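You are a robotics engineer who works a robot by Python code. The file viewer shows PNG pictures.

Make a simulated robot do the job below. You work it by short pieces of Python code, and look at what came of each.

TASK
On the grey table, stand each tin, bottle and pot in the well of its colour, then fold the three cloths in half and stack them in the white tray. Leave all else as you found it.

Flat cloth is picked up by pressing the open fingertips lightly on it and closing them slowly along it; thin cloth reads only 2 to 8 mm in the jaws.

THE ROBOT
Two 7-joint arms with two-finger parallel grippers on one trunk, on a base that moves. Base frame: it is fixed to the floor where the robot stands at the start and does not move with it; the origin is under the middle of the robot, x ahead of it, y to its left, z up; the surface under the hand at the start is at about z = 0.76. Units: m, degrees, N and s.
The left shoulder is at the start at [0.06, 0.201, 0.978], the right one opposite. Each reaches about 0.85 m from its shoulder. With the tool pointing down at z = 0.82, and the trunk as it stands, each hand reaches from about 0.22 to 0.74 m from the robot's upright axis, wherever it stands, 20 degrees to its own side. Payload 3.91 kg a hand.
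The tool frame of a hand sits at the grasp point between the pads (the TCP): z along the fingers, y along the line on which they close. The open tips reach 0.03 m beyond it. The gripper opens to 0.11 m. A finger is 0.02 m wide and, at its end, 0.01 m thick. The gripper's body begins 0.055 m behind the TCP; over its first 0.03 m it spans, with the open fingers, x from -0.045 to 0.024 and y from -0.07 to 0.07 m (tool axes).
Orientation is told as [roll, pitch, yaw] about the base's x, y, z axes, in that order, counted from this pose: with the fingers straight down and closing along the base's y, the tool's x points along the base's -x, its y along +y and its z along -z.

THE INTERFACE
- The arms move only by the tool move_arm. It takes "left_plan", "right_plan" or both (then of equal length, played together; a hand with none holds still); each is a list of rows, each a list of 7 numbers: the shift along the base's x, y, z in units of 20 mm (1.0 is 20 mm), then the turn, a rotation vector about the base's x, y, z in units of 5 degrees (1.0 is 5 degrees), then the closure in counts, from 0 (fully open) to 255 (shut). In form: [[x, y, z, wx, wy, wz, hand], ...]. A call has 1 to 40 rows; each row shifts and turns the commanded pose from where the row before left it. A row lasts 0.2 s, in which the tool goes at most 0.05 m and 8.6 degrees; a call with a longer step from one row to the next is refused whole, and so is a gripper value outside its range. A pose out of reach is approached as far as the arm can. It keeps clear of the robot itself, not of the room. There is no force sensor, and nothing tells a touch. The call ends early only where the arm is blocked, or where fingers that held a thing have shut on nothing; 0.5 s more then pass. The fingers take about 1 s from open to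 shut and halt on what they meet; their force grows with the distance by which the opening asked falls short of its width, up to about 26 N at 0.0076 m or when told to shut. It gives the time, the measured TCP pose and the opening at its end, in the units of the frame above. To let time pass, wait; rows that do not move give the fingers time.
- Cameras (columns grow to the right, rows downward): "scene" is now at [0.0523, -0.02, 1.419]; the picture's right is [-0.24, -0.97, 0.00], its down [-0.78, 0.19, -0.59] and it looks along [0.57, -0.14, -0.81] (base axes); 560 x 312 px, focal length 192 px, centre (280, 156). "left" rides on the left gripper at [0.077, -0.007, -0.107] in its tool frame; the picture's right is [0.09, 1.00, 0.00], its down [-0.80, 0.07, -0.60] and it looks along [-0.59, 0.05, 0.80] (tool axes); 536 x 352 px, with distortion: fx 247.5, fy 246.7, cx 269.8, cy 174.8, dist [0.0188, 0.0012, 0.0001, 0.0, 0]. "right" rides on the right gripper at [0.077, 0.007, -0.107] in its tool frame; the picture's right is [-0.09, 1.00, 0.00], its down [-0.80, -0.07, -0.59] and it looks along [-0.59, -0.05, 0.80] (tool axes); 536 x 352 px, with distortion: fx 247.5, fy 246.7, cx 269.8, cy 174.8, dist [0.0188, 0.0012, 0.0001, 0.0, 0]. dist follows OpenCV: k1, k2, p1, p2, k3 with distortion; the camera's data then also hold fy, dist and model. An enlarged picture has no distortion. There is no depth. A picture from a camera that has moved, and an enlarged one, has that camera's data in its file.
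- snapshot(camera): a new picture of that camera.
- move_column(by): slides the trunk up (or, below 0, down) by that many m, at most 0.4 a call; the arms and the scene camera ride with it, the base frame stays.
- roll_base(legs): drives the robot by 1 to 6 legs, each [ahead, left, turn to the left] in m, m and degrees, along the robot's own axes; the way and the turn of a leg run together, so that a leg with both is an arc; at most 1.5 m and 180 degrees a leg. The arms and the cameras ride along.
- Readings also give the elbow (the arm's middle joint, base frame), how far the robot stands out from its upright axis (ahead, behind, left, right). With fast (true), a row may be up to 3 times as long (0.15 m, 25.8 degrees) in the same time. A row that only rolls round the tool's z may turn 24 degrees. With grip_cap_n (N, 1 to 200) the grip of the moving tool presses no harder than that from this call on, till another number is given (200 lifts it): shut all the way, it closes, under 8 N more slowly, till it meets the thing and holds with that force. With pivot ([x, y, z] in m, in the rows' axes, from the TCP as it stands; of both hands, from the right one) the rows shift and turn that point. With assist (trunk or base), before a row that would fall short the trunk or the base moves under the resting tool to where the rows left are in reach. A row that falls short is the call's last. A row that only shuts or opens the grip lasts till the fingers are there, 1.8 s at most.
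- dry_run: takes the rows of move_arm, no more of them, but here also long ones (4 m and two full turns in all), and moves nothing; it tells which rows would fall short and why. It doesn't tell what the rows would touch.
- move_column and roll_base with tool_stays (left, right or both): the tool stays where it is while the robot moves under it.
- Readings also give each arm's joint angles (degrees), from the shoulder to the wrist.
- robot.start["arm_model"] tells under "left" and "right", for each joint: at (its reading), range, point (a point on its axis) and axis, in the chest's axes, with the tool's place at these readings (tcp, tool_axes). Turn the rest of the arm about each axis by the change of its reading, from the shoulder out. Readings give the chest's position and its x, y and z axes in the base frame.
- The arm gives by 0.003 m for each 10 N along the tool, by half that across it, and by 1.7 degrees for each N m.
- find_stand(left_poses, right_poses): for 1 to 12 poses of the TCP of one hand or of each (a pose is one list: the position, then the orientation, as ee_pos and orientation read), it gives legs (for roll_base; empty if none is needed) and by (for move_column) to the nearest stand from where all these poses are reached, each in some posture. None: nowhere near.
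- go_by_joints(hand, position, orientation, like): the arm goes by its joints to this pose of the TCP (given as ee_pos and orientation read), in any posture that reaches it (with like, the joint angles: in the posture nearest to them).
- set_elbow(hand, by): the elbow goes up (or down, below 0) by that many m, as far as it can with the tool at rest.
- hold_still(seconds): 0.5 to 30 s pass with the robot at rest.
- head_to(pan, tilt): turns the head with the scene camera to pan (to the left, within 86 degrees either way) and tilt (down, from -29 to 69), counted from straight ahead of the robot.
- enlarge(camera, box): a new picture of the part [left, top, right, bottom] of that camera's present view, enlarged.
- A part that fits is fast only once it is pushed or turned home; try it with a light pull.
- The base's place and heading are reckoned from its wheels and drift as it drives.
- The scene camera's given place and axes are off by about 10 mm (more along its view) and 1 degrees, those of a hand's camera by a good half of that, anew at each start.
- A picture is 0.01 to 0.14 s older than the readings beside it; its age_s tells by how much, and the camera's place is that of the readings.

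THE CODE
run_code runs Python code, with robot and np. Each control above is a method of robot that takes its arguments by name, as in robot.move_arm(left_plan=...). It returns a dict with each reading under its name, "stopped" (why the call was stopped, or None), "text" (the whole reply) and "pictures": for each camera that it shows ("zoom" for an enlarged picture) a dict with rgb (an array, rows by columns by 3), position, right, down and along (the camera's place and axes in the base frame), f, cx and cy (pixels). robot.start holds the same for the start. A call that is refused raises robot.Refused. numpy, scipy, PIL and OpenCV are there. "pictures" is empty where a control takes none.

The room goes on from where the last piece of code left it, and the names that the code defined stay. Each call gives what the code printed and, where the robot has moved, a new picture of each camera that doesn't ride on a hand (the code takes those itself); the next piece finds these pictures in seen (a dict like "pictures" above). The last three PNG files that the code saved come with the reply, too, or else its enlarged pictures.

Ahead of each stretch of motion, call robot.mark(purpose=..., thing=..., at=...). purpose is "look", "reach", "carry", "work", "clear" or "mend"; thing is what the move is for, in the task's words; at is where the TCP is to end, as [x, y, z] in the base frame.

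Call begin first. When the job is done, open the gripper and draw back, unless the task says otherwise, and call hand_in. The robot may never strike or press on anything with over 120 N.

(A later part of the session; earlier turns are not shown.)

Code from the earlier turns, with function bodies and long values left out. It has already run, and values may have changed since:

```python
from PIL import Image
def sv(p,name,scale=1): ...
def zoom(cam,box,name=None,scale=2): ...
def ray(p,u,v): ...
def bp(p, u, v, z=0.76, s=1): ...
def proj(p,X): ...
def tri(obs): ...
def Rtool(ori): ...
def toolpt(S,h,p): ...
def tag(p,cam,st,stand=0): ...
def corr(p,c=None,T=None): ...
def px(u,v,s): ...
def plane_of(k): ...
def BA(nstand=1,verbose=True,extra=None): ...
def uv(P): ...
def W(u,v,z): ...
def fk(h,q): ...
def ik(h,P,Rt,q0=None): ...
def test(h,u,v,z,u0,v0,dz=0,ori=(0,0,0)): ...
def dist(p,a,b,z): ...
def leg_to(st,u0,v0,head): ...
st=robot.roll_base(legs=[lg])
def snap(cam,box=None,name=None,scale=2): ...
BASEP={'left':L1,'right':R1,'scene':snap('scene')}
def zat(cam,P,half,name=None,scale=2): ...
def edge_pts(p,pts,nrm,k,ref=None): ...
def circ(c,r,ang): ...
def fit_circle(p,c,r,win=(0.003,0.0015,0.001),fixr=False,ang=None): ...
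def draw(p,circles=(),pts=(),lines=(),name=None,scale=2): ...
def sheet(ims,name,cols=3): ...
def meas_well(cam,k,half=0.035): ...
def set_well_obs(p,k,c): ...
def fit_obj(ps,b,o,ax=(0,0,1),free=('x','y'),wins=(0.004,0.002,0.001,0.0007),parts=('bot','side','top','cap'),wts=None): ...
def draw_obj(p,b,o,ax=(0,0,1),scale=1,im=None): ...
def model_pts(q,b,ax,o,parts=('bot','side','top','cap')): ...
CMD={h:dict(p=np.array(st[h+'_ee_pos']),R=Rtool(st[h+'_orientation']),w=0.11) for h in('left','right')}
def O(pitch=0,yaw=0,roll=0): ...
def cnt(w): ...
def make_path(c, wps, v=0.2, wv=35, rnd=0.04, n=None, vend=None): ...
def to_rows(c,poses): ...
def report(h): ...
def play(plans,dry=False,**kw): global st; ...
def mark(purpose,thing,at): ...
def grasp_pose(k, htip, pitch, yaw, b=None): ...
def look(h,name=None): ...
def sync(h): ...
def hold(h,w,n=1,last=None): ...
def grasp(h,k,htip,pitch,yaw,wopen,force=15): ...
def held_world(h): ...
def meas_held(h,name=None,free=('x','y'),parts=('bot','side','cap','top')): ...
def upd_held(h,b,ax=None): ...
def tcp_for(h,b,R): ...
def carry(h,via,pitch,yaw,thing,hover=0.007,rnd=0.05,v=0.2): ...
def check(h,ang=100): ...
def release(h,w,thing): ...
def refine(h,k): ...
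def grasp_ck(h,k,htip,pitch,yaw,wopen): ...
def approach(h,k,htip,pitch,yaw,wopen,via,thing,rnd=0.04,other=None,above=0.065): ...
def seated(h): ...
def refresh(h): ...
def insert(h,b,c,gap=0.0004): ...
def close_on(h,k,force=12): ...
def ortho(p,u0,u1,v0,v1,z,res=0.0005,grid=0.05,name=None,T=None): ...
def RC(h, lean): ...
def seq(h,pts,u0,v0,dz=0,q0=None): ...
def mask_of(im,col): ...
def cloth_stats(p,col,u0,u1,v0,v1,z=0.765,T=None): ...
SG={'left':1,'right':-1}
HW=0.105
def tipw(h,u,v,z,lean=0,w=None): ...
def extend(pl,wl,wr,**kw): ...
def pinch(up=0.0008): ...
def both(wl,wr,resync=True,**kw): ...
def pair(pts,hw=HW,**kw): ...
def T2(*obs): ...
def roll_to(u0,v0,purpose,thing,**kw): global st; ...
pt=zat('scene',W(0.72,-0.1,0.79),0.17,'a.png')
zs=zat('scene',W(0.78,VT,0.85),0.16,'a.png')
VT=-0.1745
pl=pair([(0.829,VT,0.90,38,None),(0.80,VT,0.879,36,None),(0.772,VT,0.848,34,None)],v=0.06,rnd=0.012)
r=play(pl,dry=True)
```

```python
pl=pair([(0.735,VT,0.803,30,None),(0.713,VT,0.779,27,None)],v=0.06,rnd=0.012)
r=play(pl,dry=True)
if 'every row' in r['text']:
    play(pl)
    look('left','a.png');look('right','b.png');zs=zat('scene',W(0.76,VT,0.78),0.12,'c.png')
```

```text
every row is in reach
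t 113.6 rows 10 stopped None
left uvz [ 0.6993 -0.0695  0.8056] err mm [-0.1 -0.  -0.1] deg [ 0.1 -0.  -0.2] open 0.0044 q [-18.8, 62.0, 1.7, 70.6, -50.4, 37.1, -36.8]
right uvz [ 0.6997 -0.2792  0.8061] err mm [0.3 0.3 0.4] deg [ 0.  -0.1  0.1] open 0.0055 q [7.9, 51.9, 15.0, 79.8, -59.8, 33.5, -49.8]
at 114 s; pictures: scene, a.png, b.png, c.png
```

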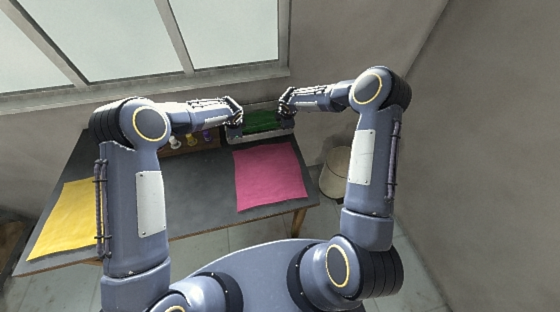

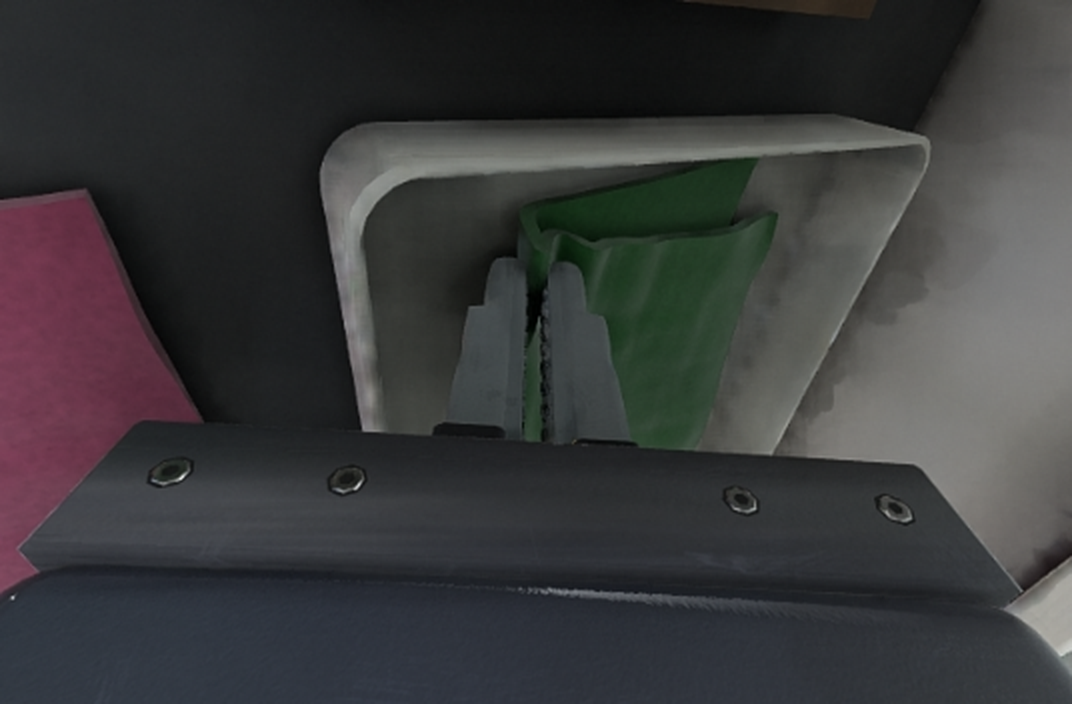

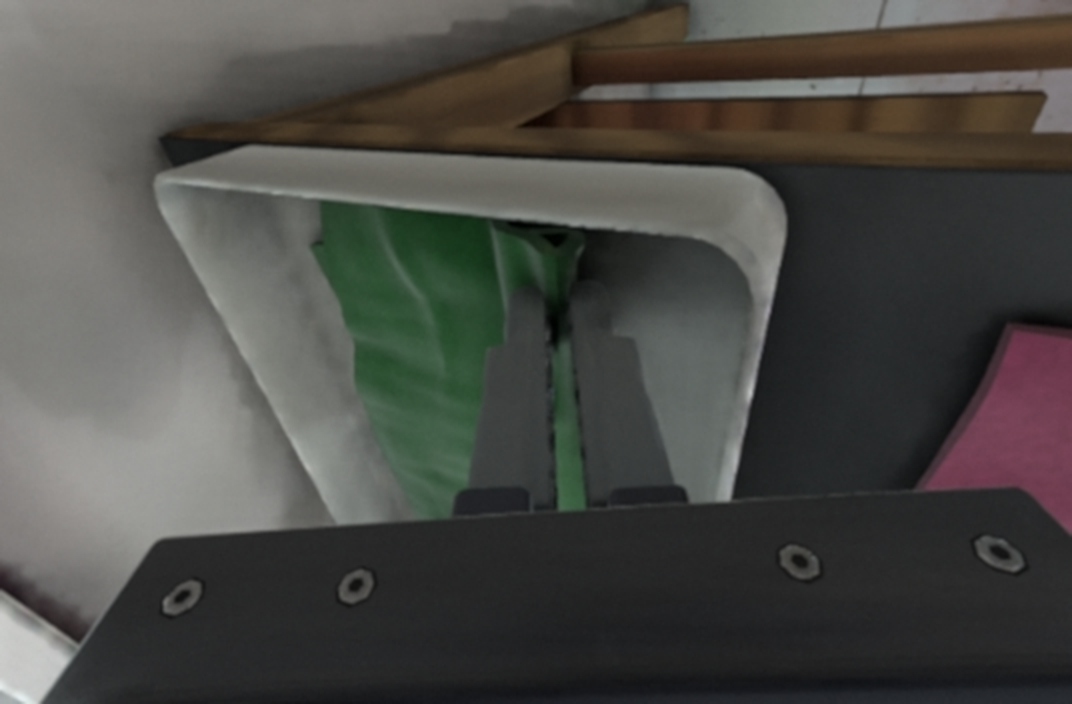

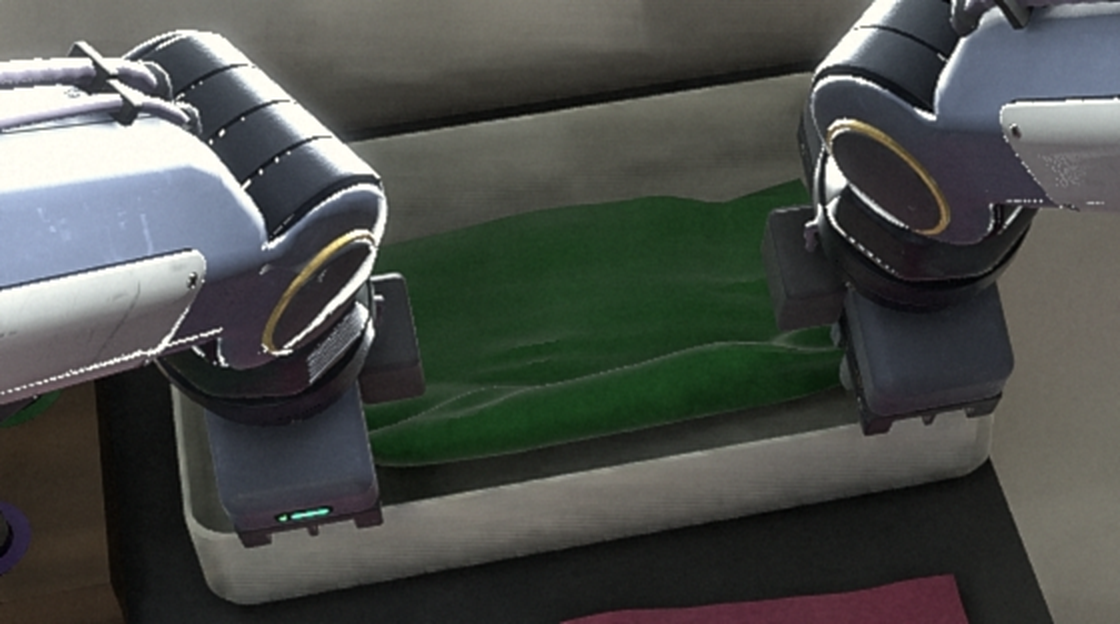

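```python
pl=pair([(0.705,VT,0.777,27,None)],v=0.04)
for h in SG: pl[h]+=[(pl[h][-1][0],pl[h][-1][1],0.019)]
play(pl)
pl=pair([(0.692,VT,0.812,26,None),(0.655,VT,0.875,20,0.03)],v=0.12,rnd=0.02)
mark('clear','green cloth',pl['right'][-1][0]);play(pl)
look('left','a.png');look('right','b.png');zs=zat('scene',W(0.76,VT,0.78),0.12,'c.png')
```

```text
t 119.4 rows 5 stopped None
left uvz [ 0.6915 -0.0695  0.8039] err mm [0.2 0.  0.2] deg [ 0.2  0.2 -0.1] open 0.0185 q [-19.5, 61.3, 1.0, 72.7, -50.8, 36.3, -35.3]
right uvz [ 0.6916 -0.2794  0.8035] err mm [ 0.2  0.1 -0.2] deg [ 0.1 -0.1  0.1] open 0.0195 q [7.8, 51.0, 14.2, 82.1, -60.5, 32.2, -48.3]
t 121.6 rows 8 stopped None
left uvz [ 0.6445 -0.0695  0.9029] err mm [-0.2  0.  -0.3] deg [ 0.1 -0.1 -0.2] open 0.0302 q [-20.2, 49.0, 8.0, 75.4, -42.1, 52.5, -43.2]
right uvz [ 0.6448 -0.2798  0.9031] err mm [ 0.  -0.3 -0.1] deg [ 0.  -0.2  0.1] open 0.0304 q [8.7, 38.4, 22.1, 84.6, -47.9, 49.7, -58.3]
at 122 s; pictures: scene, a.png, b.png, c.png
```

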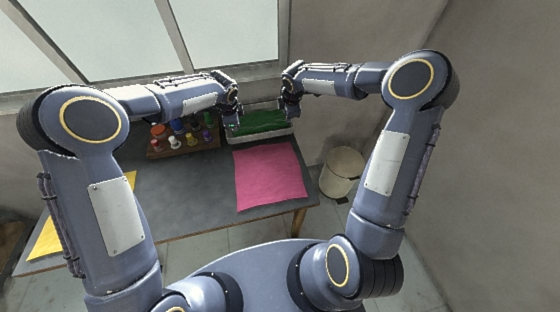

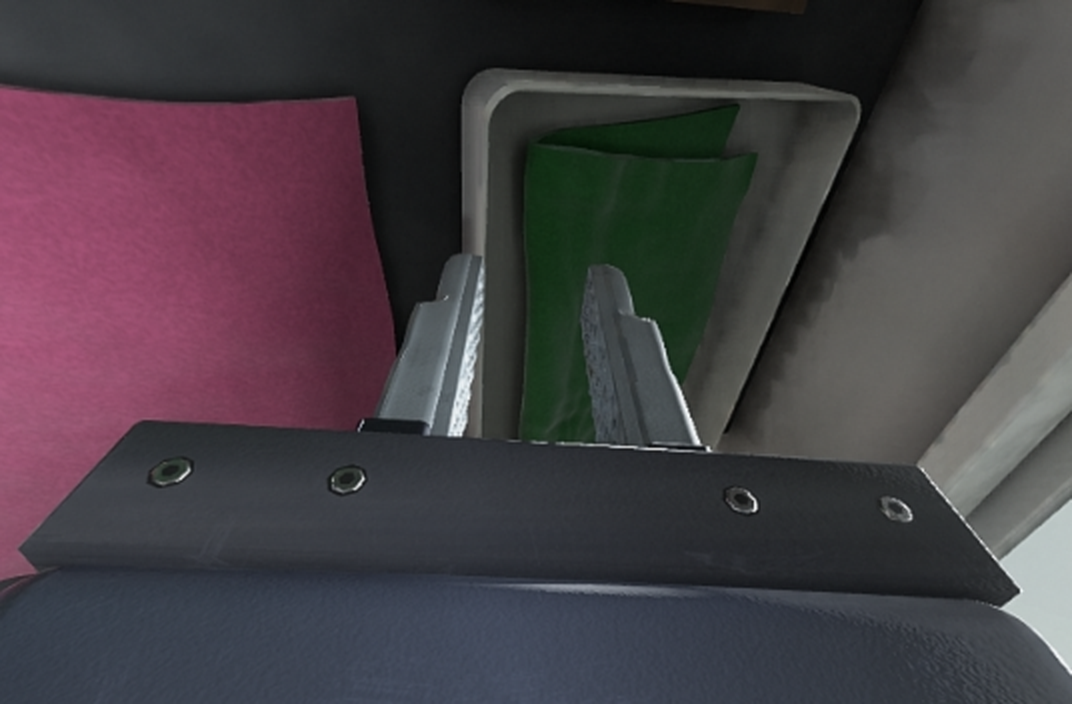

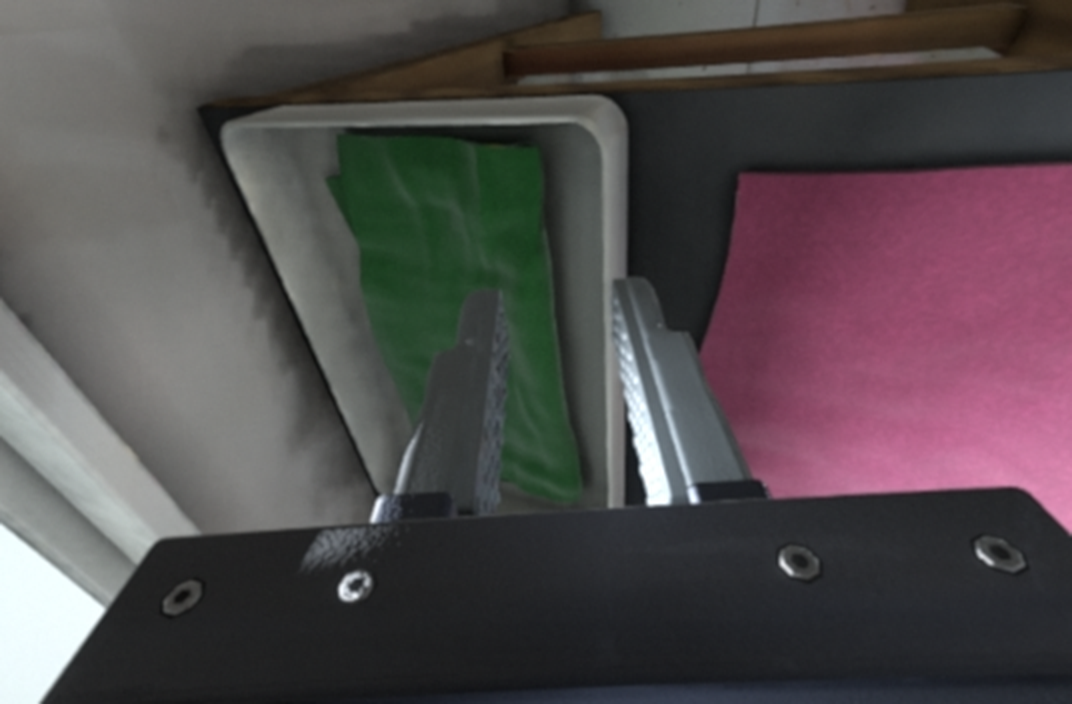

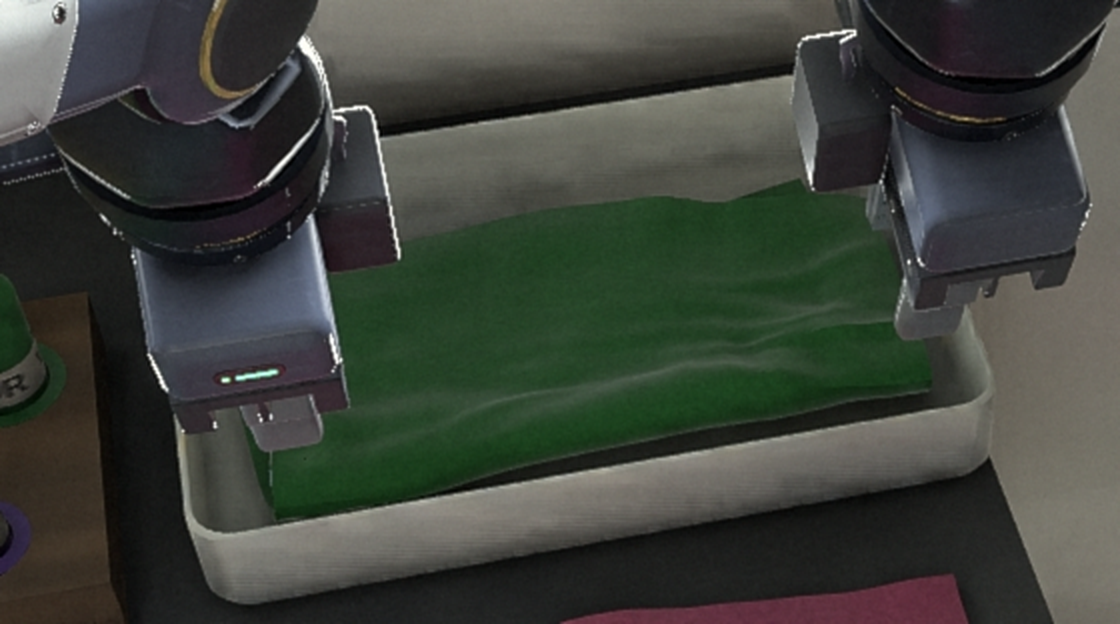

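```python
def bright(im,g=0.65): return (255*(im/255.)**g).astype(np.uint8)
zl=zat('left',W(0.76,-0.09,0.77),0.075);zr=zat('right',W(0.76,-0.25,0.77),0.075)
sheet([bright(ortho(zl,0.65,0.87,-0.18,-0.01,0.769,res=0.00033,grid=0.02)),bright(ortho(zs,0.65,0.87,-0.25,-0.08,0.769,res=0.00033,grid=0.02)),bright(ortho(zr,0.65,0.87,-0.33,-0.16,0.769,res=0.00033,grid=0.02))],'a.png',3)
Image.fromarray(bright(draw(zl))).save('b.png');Image.fromarray(bright(draw(zr))).save('c.png')
```

```text
at 122 s; pictures: a.png, b.png, c.png
```

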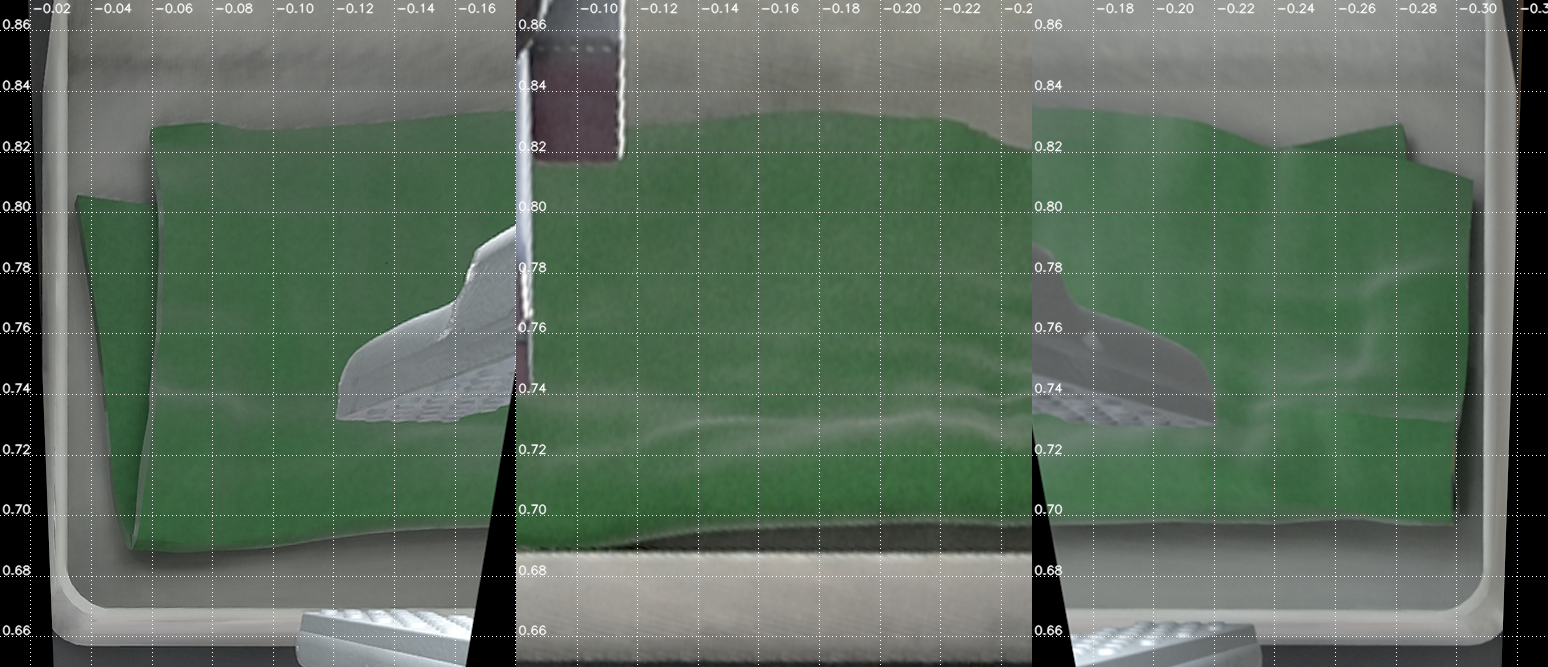

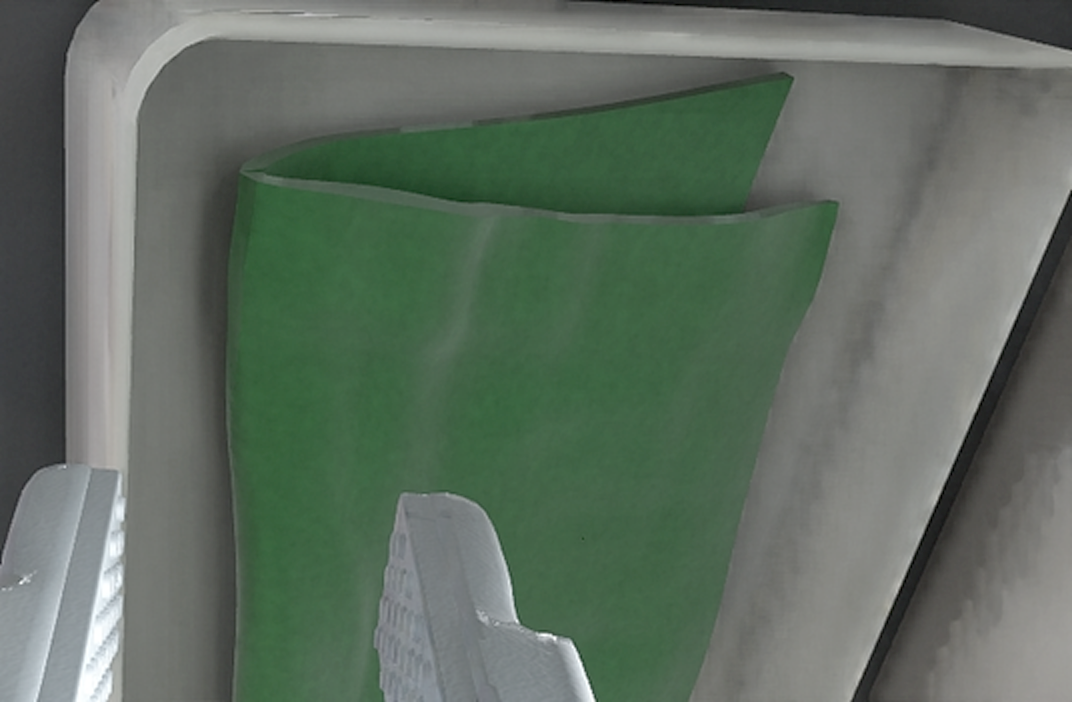

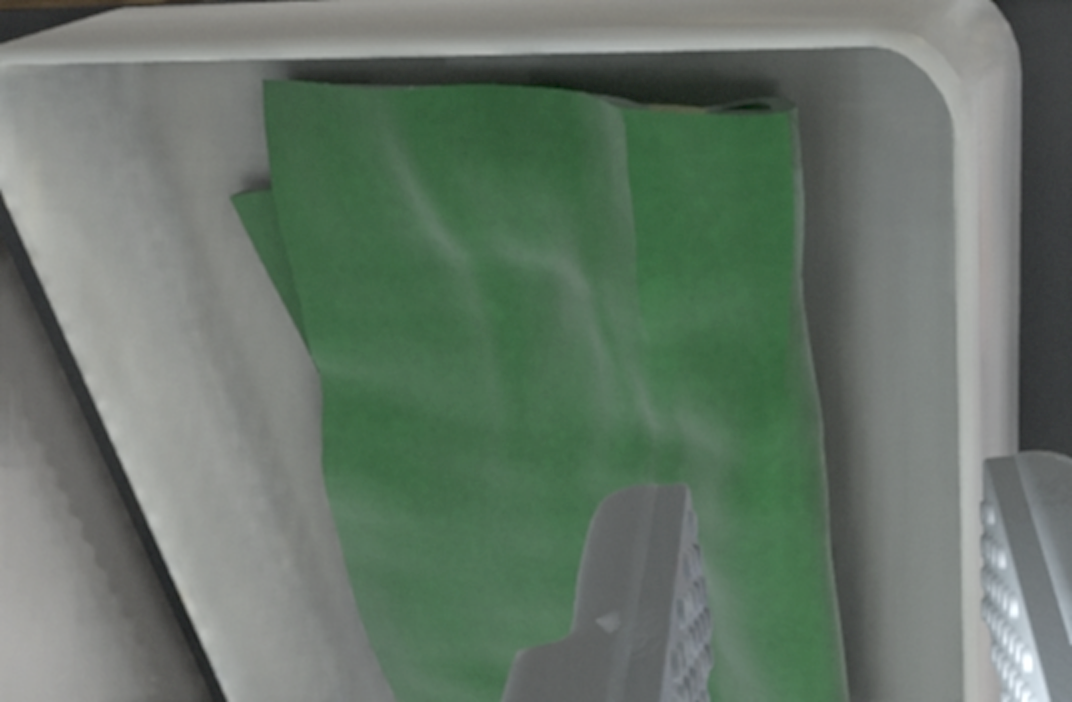

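```python
print('bottom R corner',T2((zr,231,196),(zs,803,180)))
print('fold R end',T2((zr,795,108),(zs,931,388)),'fold L end',T2((zl,241,172),(zs,276,517)))
print('fold L end, hands',T2((zl,241,172),(BASEP['right'],580,497)))
x,y,hd=st['robot x, y, heading'];u0,v0,_=uv([x,y,0])
for pitch in (-20,-25,-30):
    for z in (0.772,0.83):
        R=O(pitch,0);P=uv(W(0.822,-0.105,z)-0.03*R[:,2]);print(pitch,z,*test('left',*P,u0,v0,0,(0,pitch,0)))
```

```text
bottom R corner (array([ 0.8256, -0.283 ,  0.7707]), [0.0011, 0.0011])
fold R end (array([ 0.694 , -0.3012,  0.7745]), [0.001, 0.001]) fold L end (array([ 0.6875, -0.0524,  0.7733]), [0.0001, 0.0001])
fold L end, hands (array([ 0.6887, -0.0524,  0.7732]), [0.0011, 0.0011])
-20 0.772 [-20.  94. -27.   5.   1.  65.  21.] 16.3
-20 0.83 [-22.  89. -26.   5.   0.  70.  20.] 18.5
-25 0.772 [-20.  94. -12.   5. -16.  64.  23.] 4.4
-25 0.83 [-22.  89. -15.   5. -13.  68.  22.] 6.5
-30 0.772 [-21.  87.  -7.  21. -27.  52.  30.] 0.0
-30 0.83 [-22.  83.  -6.  19. -26.  58.  28.] 0.0
at 122 s; pictures: none, as the robot has not moved
```

```python
def edgew(u,v,z,pitch,yaw=0,w=None):
    R=O(pitch,yaw);return (W(u,v,z)-0.03*R[:,2]-0.01*R[:,0],R,w)   # pose by the tips' lowest edge
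sync('left')
ps=make_path(CMD['left'],[edgew(0.808,-0.105,0.825,-35,0,0.05),edgew(0.815,-0.105,0.776,-35,0,0.05)],rnd=0.025,wv=38)
ps+=make_path(dict(zip('pRw',ps[-1])),[edgew(0.815,-0.105,0.7675,-35,0,0.05)],v=0.03)
pl={'left':ps};r=play(pl,dry=True)
if 'every row' in r['text']:
    mark('mend','green cloth',ps[-1][0]);play(pl)
    look('left');look('right');Image.fromarray(bright(draw(BASEP['left']))).save('a.png')
    Image.fromarray(bright(draw(zat('left',W(0.815,-0.1,0.775),0.04)))).save('b.png')
```

```text
every row is in reach
t 126.0 rows 20 stopped None
left uvz [ 0.8062 -0.1057  0.7984] err mm [ 0.2 -0.7  0.6] deg [ 0.2 -0.2  0. ] open 0.0491 q [-23.1, 81.6, -12.7, 35.0, -27.7, 39.8, 36.0]
at 126 s; pictures: scene, a.png, b.png
```

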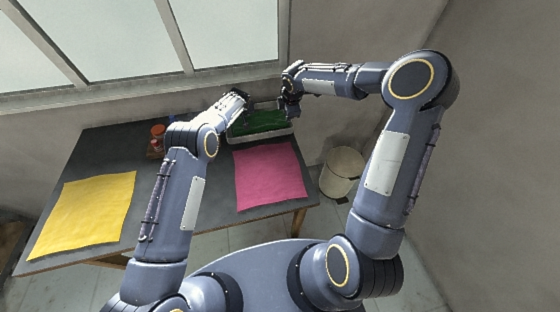

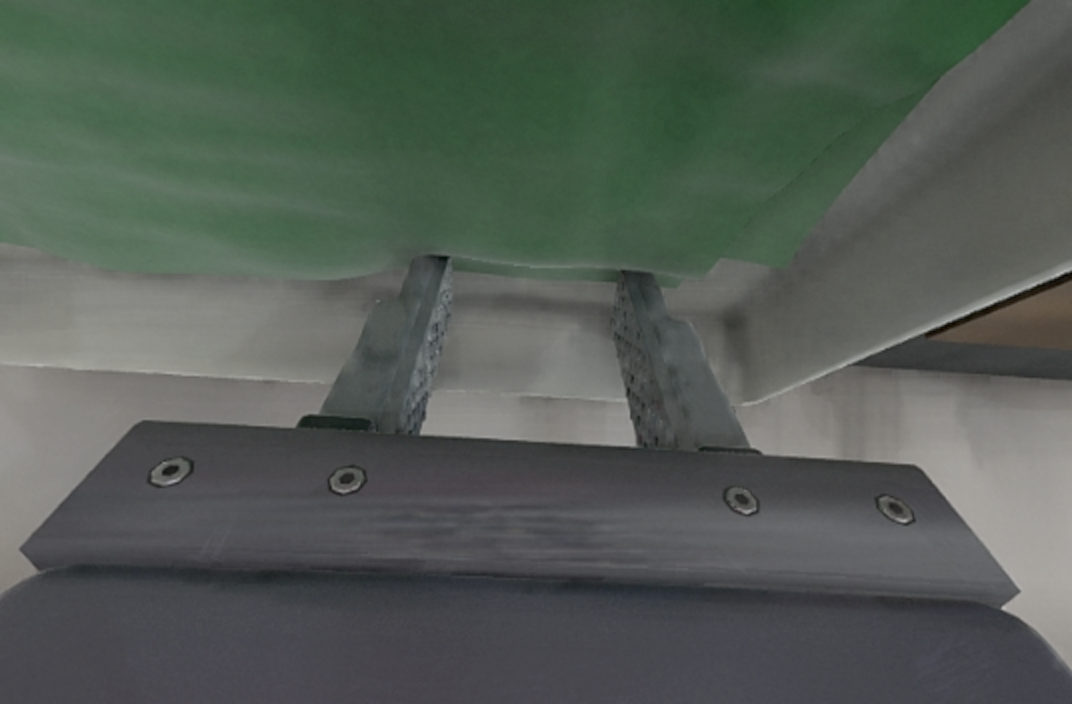

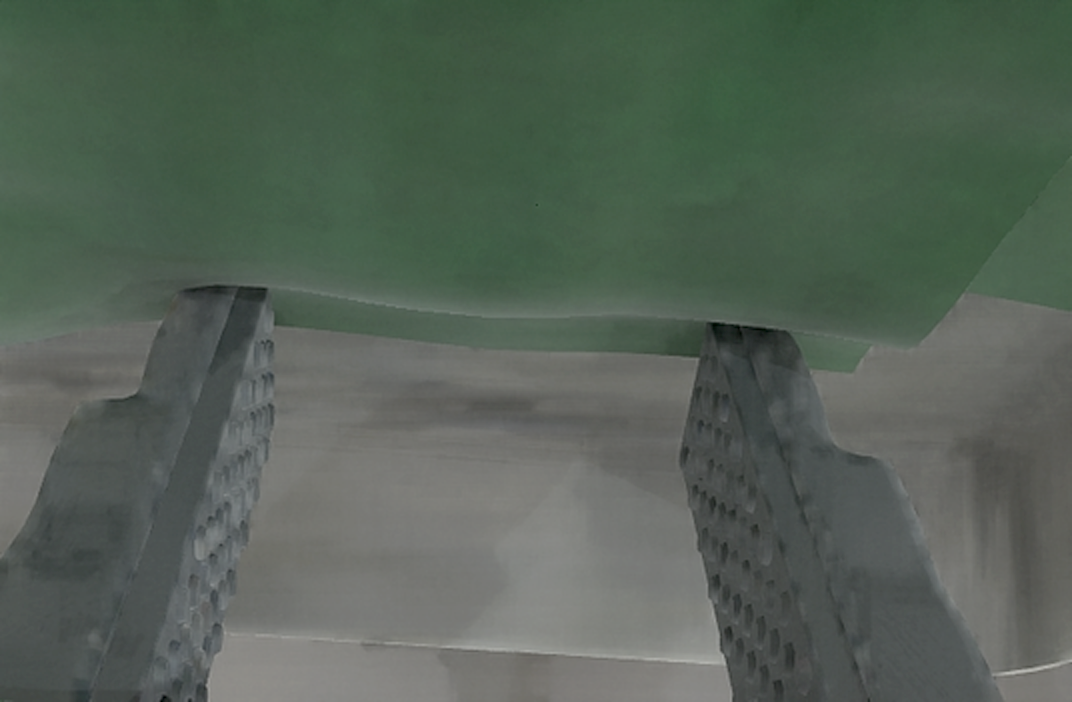

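```python
c=CMD['left'];p1=c['p']-[0,0,0.0015]
play({'left':[(p1,c['R'],0.05)]+[(p1,c['R'],w) for w in (0.041,0.032,0.023,0.014,0)]})
look('left');look('right');Image.fromarray(bright(draw(BASEP['left']))).save('a.png')
Image.fromarray(bright(draw(zat('left',W(0.815,-0.1,0.775),0.04)))).save('b.png')
Image.fromarray(bright(draw(zat('right',W(0.78,-0.17,0.775),0.11)))).save('c.png')
```

```text
t 133.3 rows 6 stopped None
left uvz [ 0.8064 -0.106   0.7977] err mm [ 0.5 -1.   1.4] deg [ 0.3  0.1 -0.1] open 0.005 q [-23.0, 82.0, -12.5, 34.1, -27.6, 40.6, 35.5]
at 133 s; pictures: scene, a.png, b.png, c.png
```

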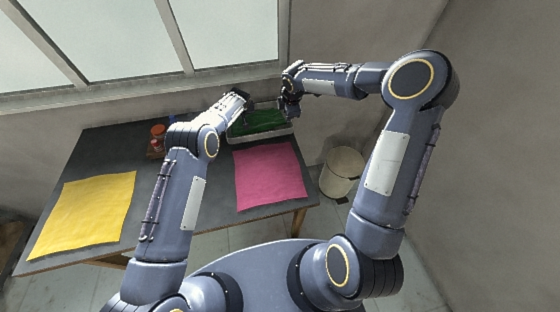

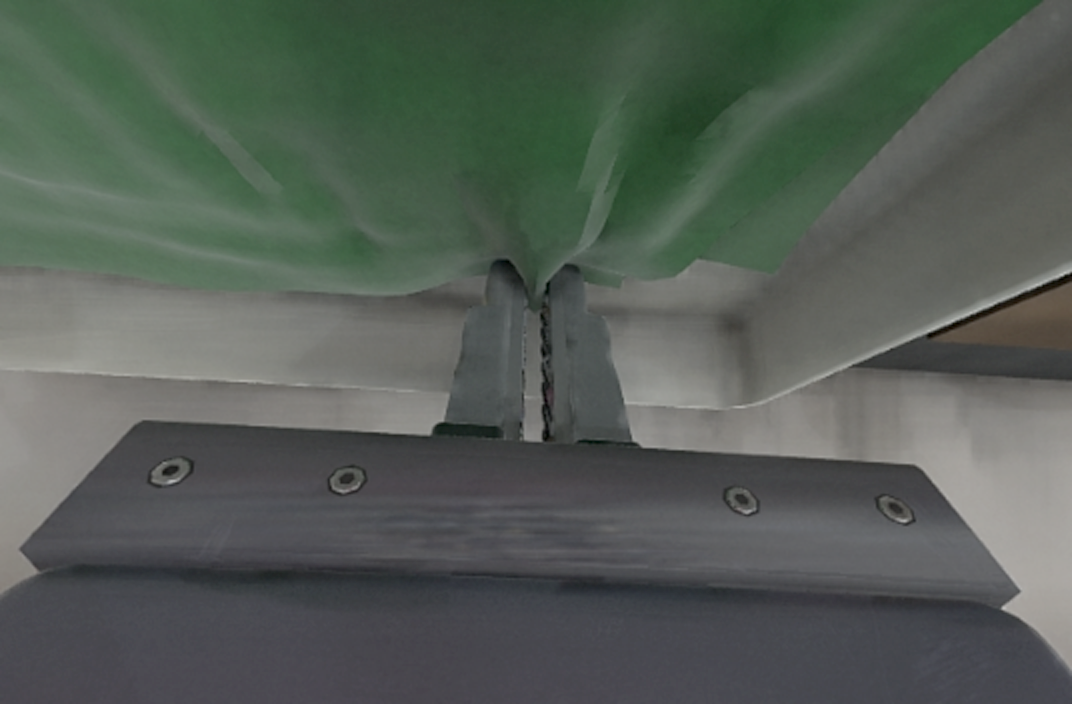

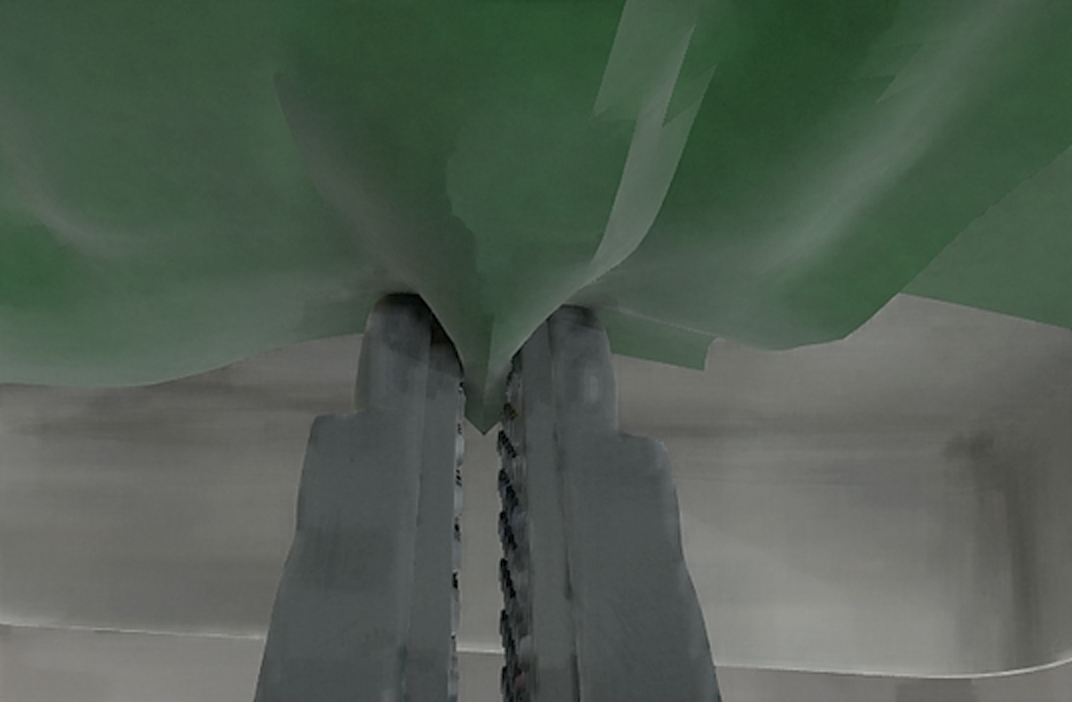

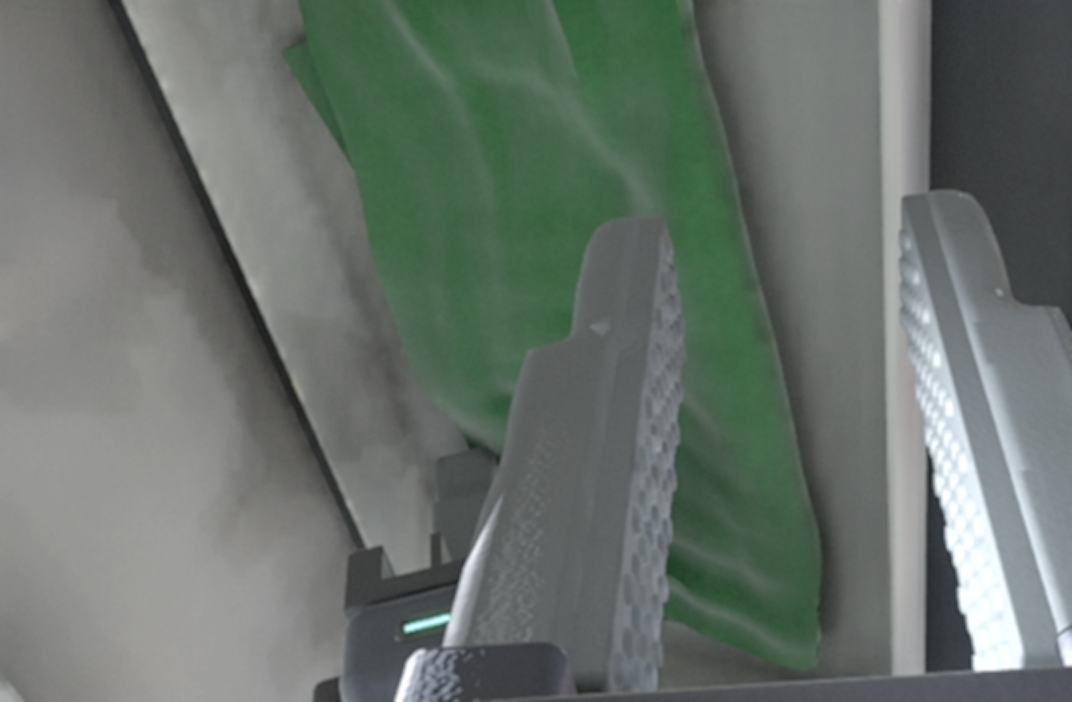

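```python
def views3():
    look('left');look('right');Image.fromarray(bright(draw(BASEP['left']))).save('a.png')
    global zr,zs
    zr=zat('right',W(0.76,-0.22,0.77),0.12);zs=zat('scene',W(0.76,VT,0.78),0.12)
    Image.fromarray(bright(draw(zs))).save('b.png')
    sheet([bright(ortho(BASEP['left'],0.65,0.87,-0.18,-0.01,0.771,res=0.00033,grid=0.02)),bright(ortho(zs,0.65,0.87,-0.25,-0.08,0.771,res=0.00033,grid=0.02)),bright(ortho(zr,0.65,0.87,-0.33,-0.16,0.771,res=0.00033,grid=0.02))],'c.png',3)
ps=make_path(CMD['left'],[edgew(0.805,-0.103,0.795,-35),edgew(0.782,-0.094,0.812,-35)],v=0.05,rnd=0.015)
play({'left':ps});views3()
```

```text
t 135.5 rows 9 stopped None
left uvz [ 0.7732 -0.0946  0.8427] err mm [ 0.2 -0.6  0.4] deg [ 0.3  0.1 -0.1] open 0.0048 q [-27.0, 70.3, -14.7, 50.9, -28.5, 36.6, 38.8]
at 136 s; pictures: scene, a.png, b.png, c.png
```

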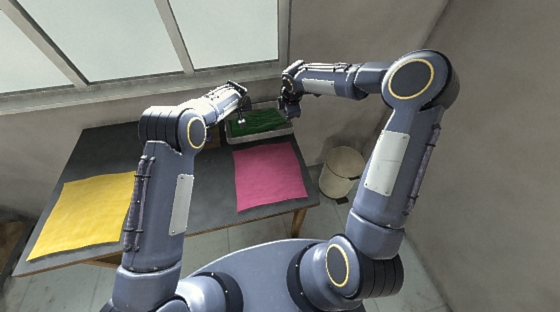

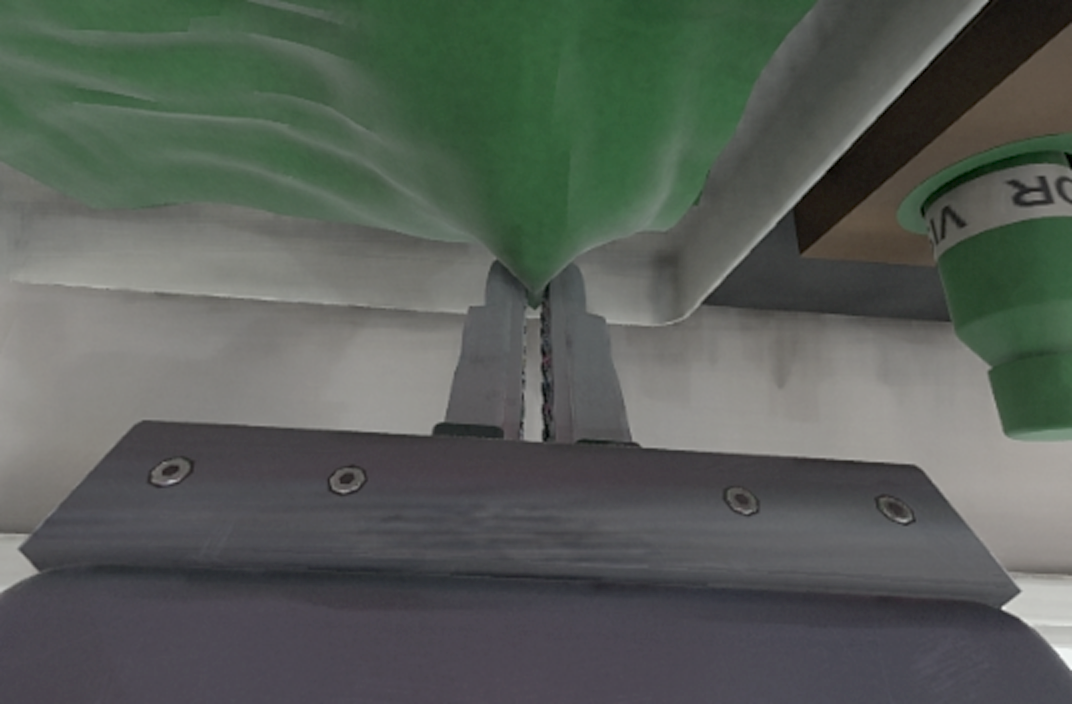

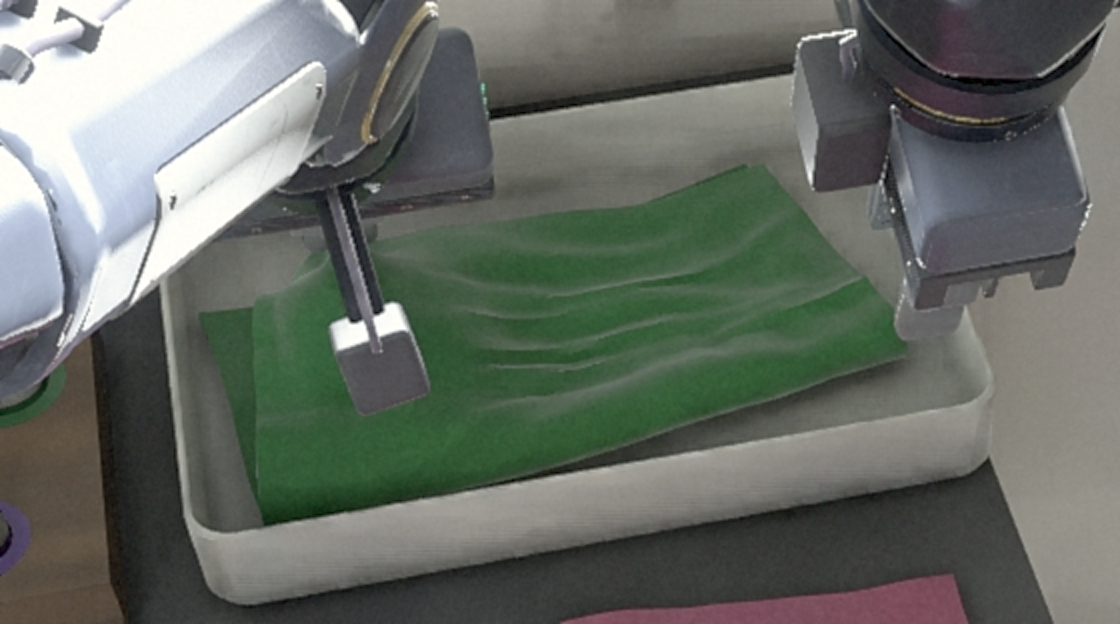

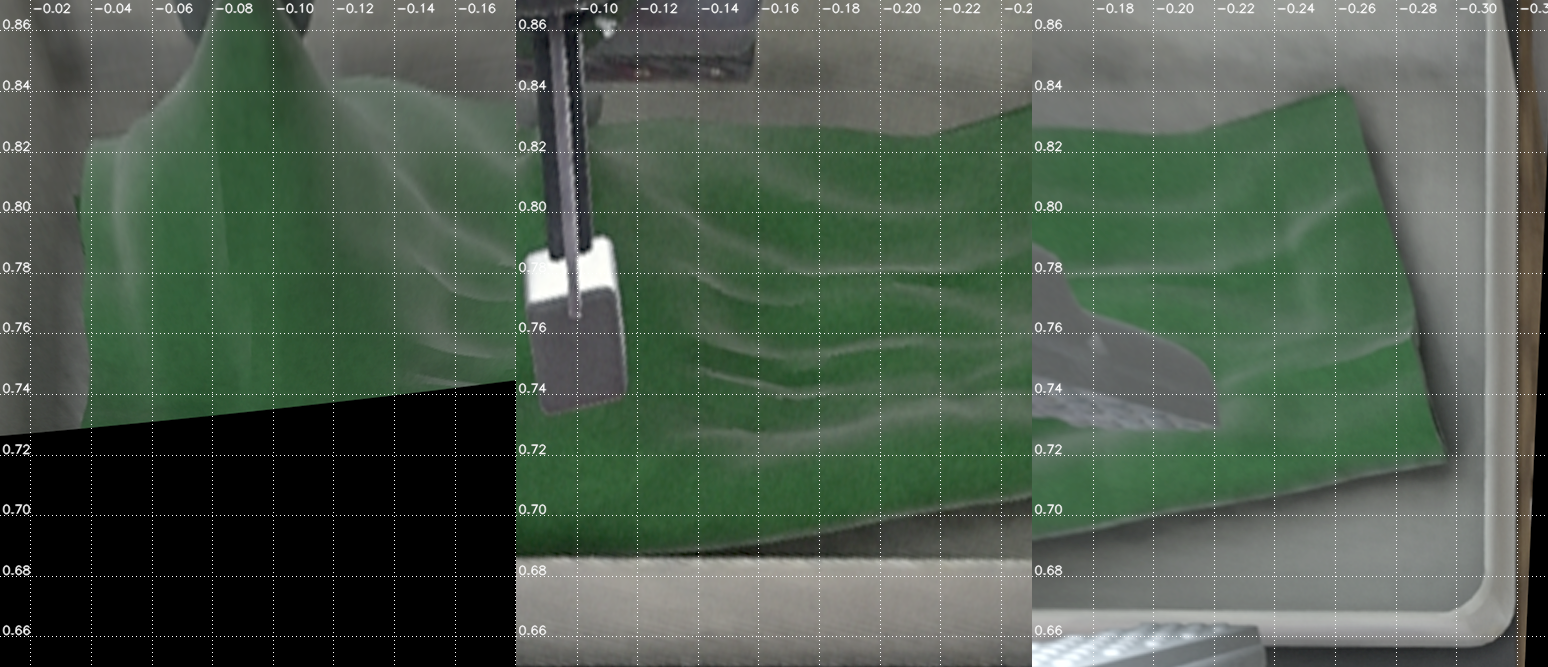

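```python
ps=make_path(CMD['left'],[edgew(0.793,-0.083,0.785,-35),edgew(0.797,-0.082,0.771,-35)],v=0.04,rnd=0.01)
p1,R1_,_=ps[-1]
play({'left':ps+[(p1,R1_,0.02),(p1,R1_,0.035),(p1,R1_,0.048)]})
ps=make_path(CMD['left'],[edgew(0.79,-0.082,0.80,-35),edgew(0.74,-0.075,0.86,-28,-12)],v=0.12,rnd=0.02)
mark('clear','green cloth',ps[-1][0]);play({'left':ps});views3()
```

```text
t 138.9 rows 12 stopped None
left uvz [ 0.7878 -0.0827  0.8015] err mm [-0.2 -0.7  0.2] deg [ 0.3 -0.4  0. ] open 0.0481 q [-24.1, 75.2, -15.0, 47.8, -28.6, 33.3, 38.3]
t 140.7 rows 7 stopped None
left uvz [ 0.7343 -0.0746  0.8911] err mm [-0.5 -0.7 -0.1] deg [0.2 0.1 0.1] open 0.0483 q [-21.6, 58.6, -3.4, 59.0, -27.5, 43.5, 21.0]
at 141 s; pictures: scene, a.png, b.png, c.png
```

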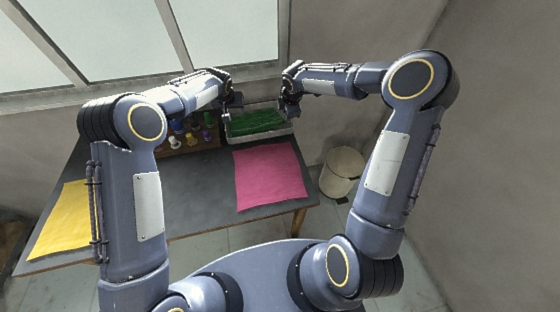

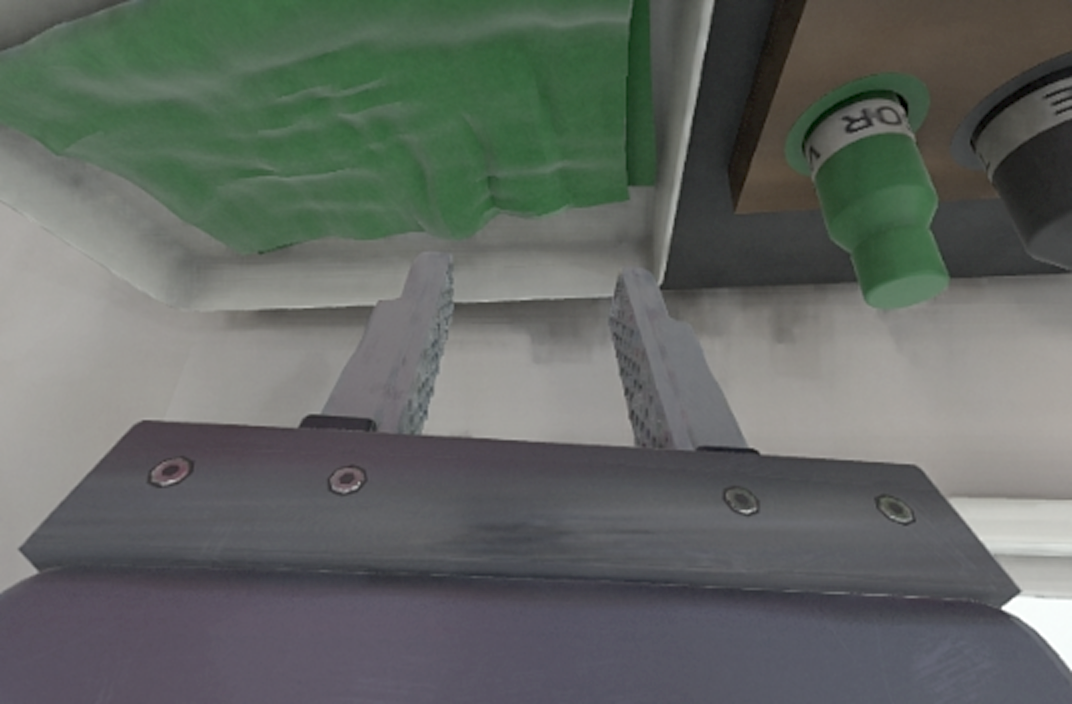

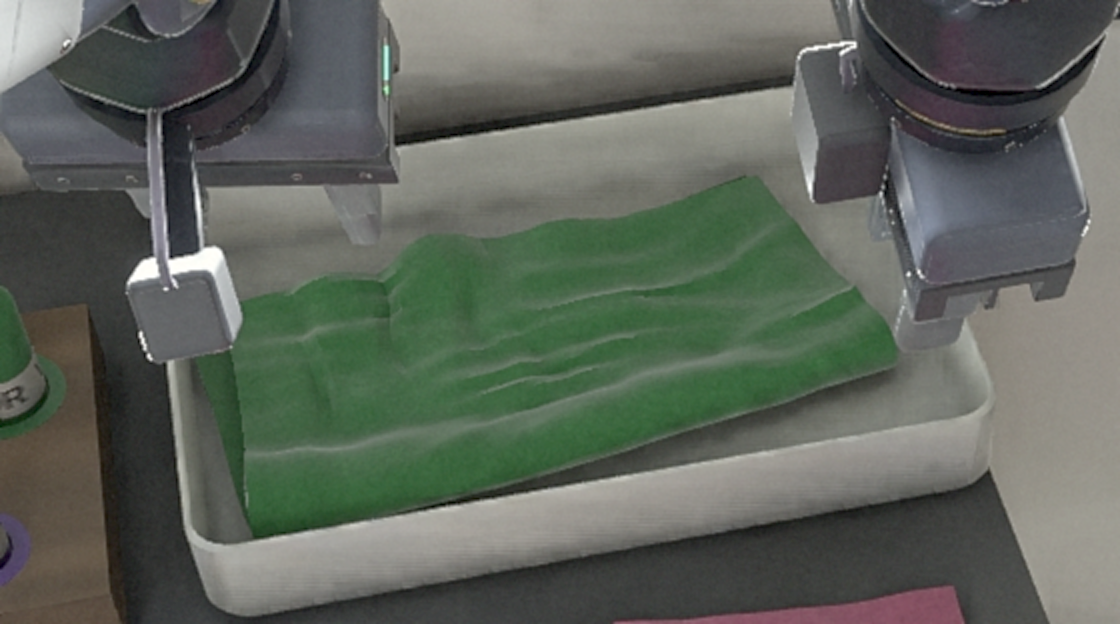

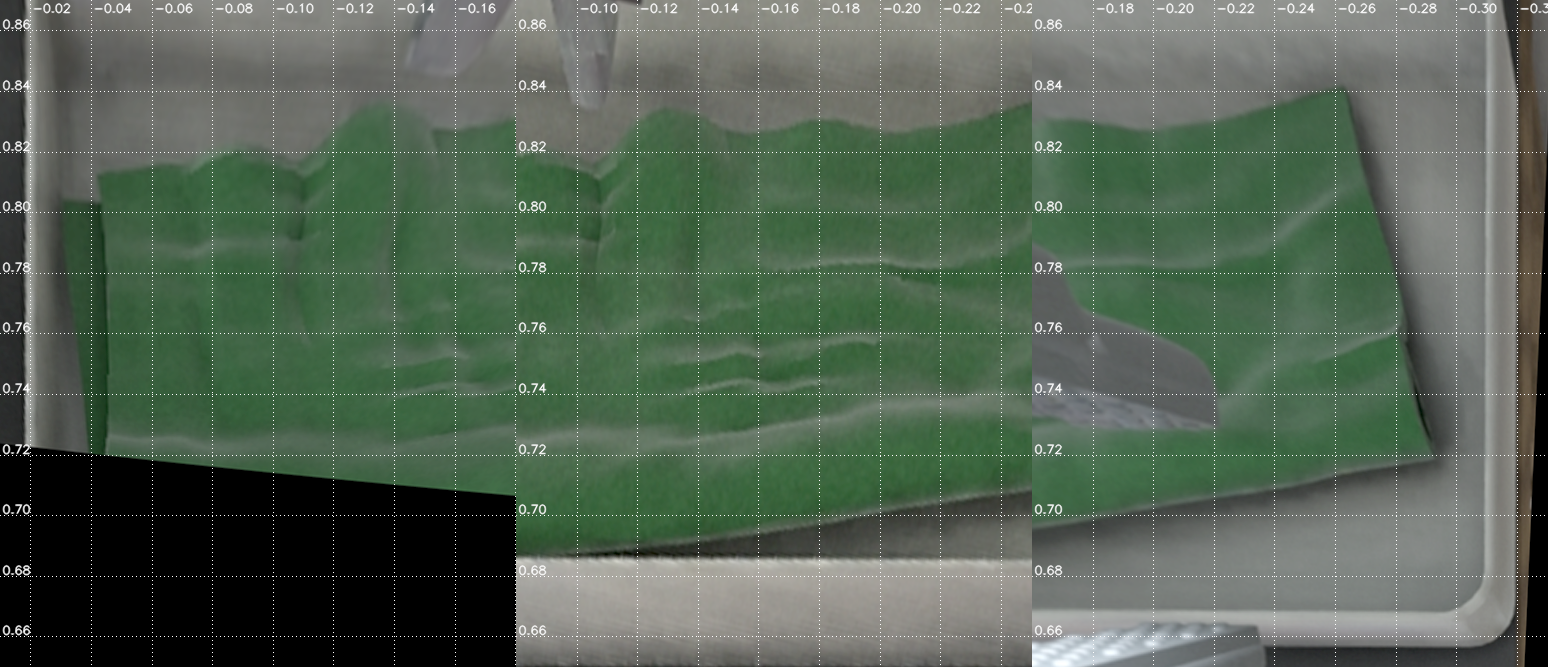

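```python
pp=zat('scene',W(0.485,-0.16,0.765),0.19)
cp=cloth_stats(pp,'p',0.31,0.65,-0.33,0.01);ortho(pp,0.31,0.65,-0.33,0.01,0.765,name='a.png',grid=0.02);
```

```text
p centre 0.4852 -0.1605 size 0.2613 0.2523 area 0.0661 u 0.348 0.622 v -0.292 -0.027
at 141 s; pictures: a.png
```

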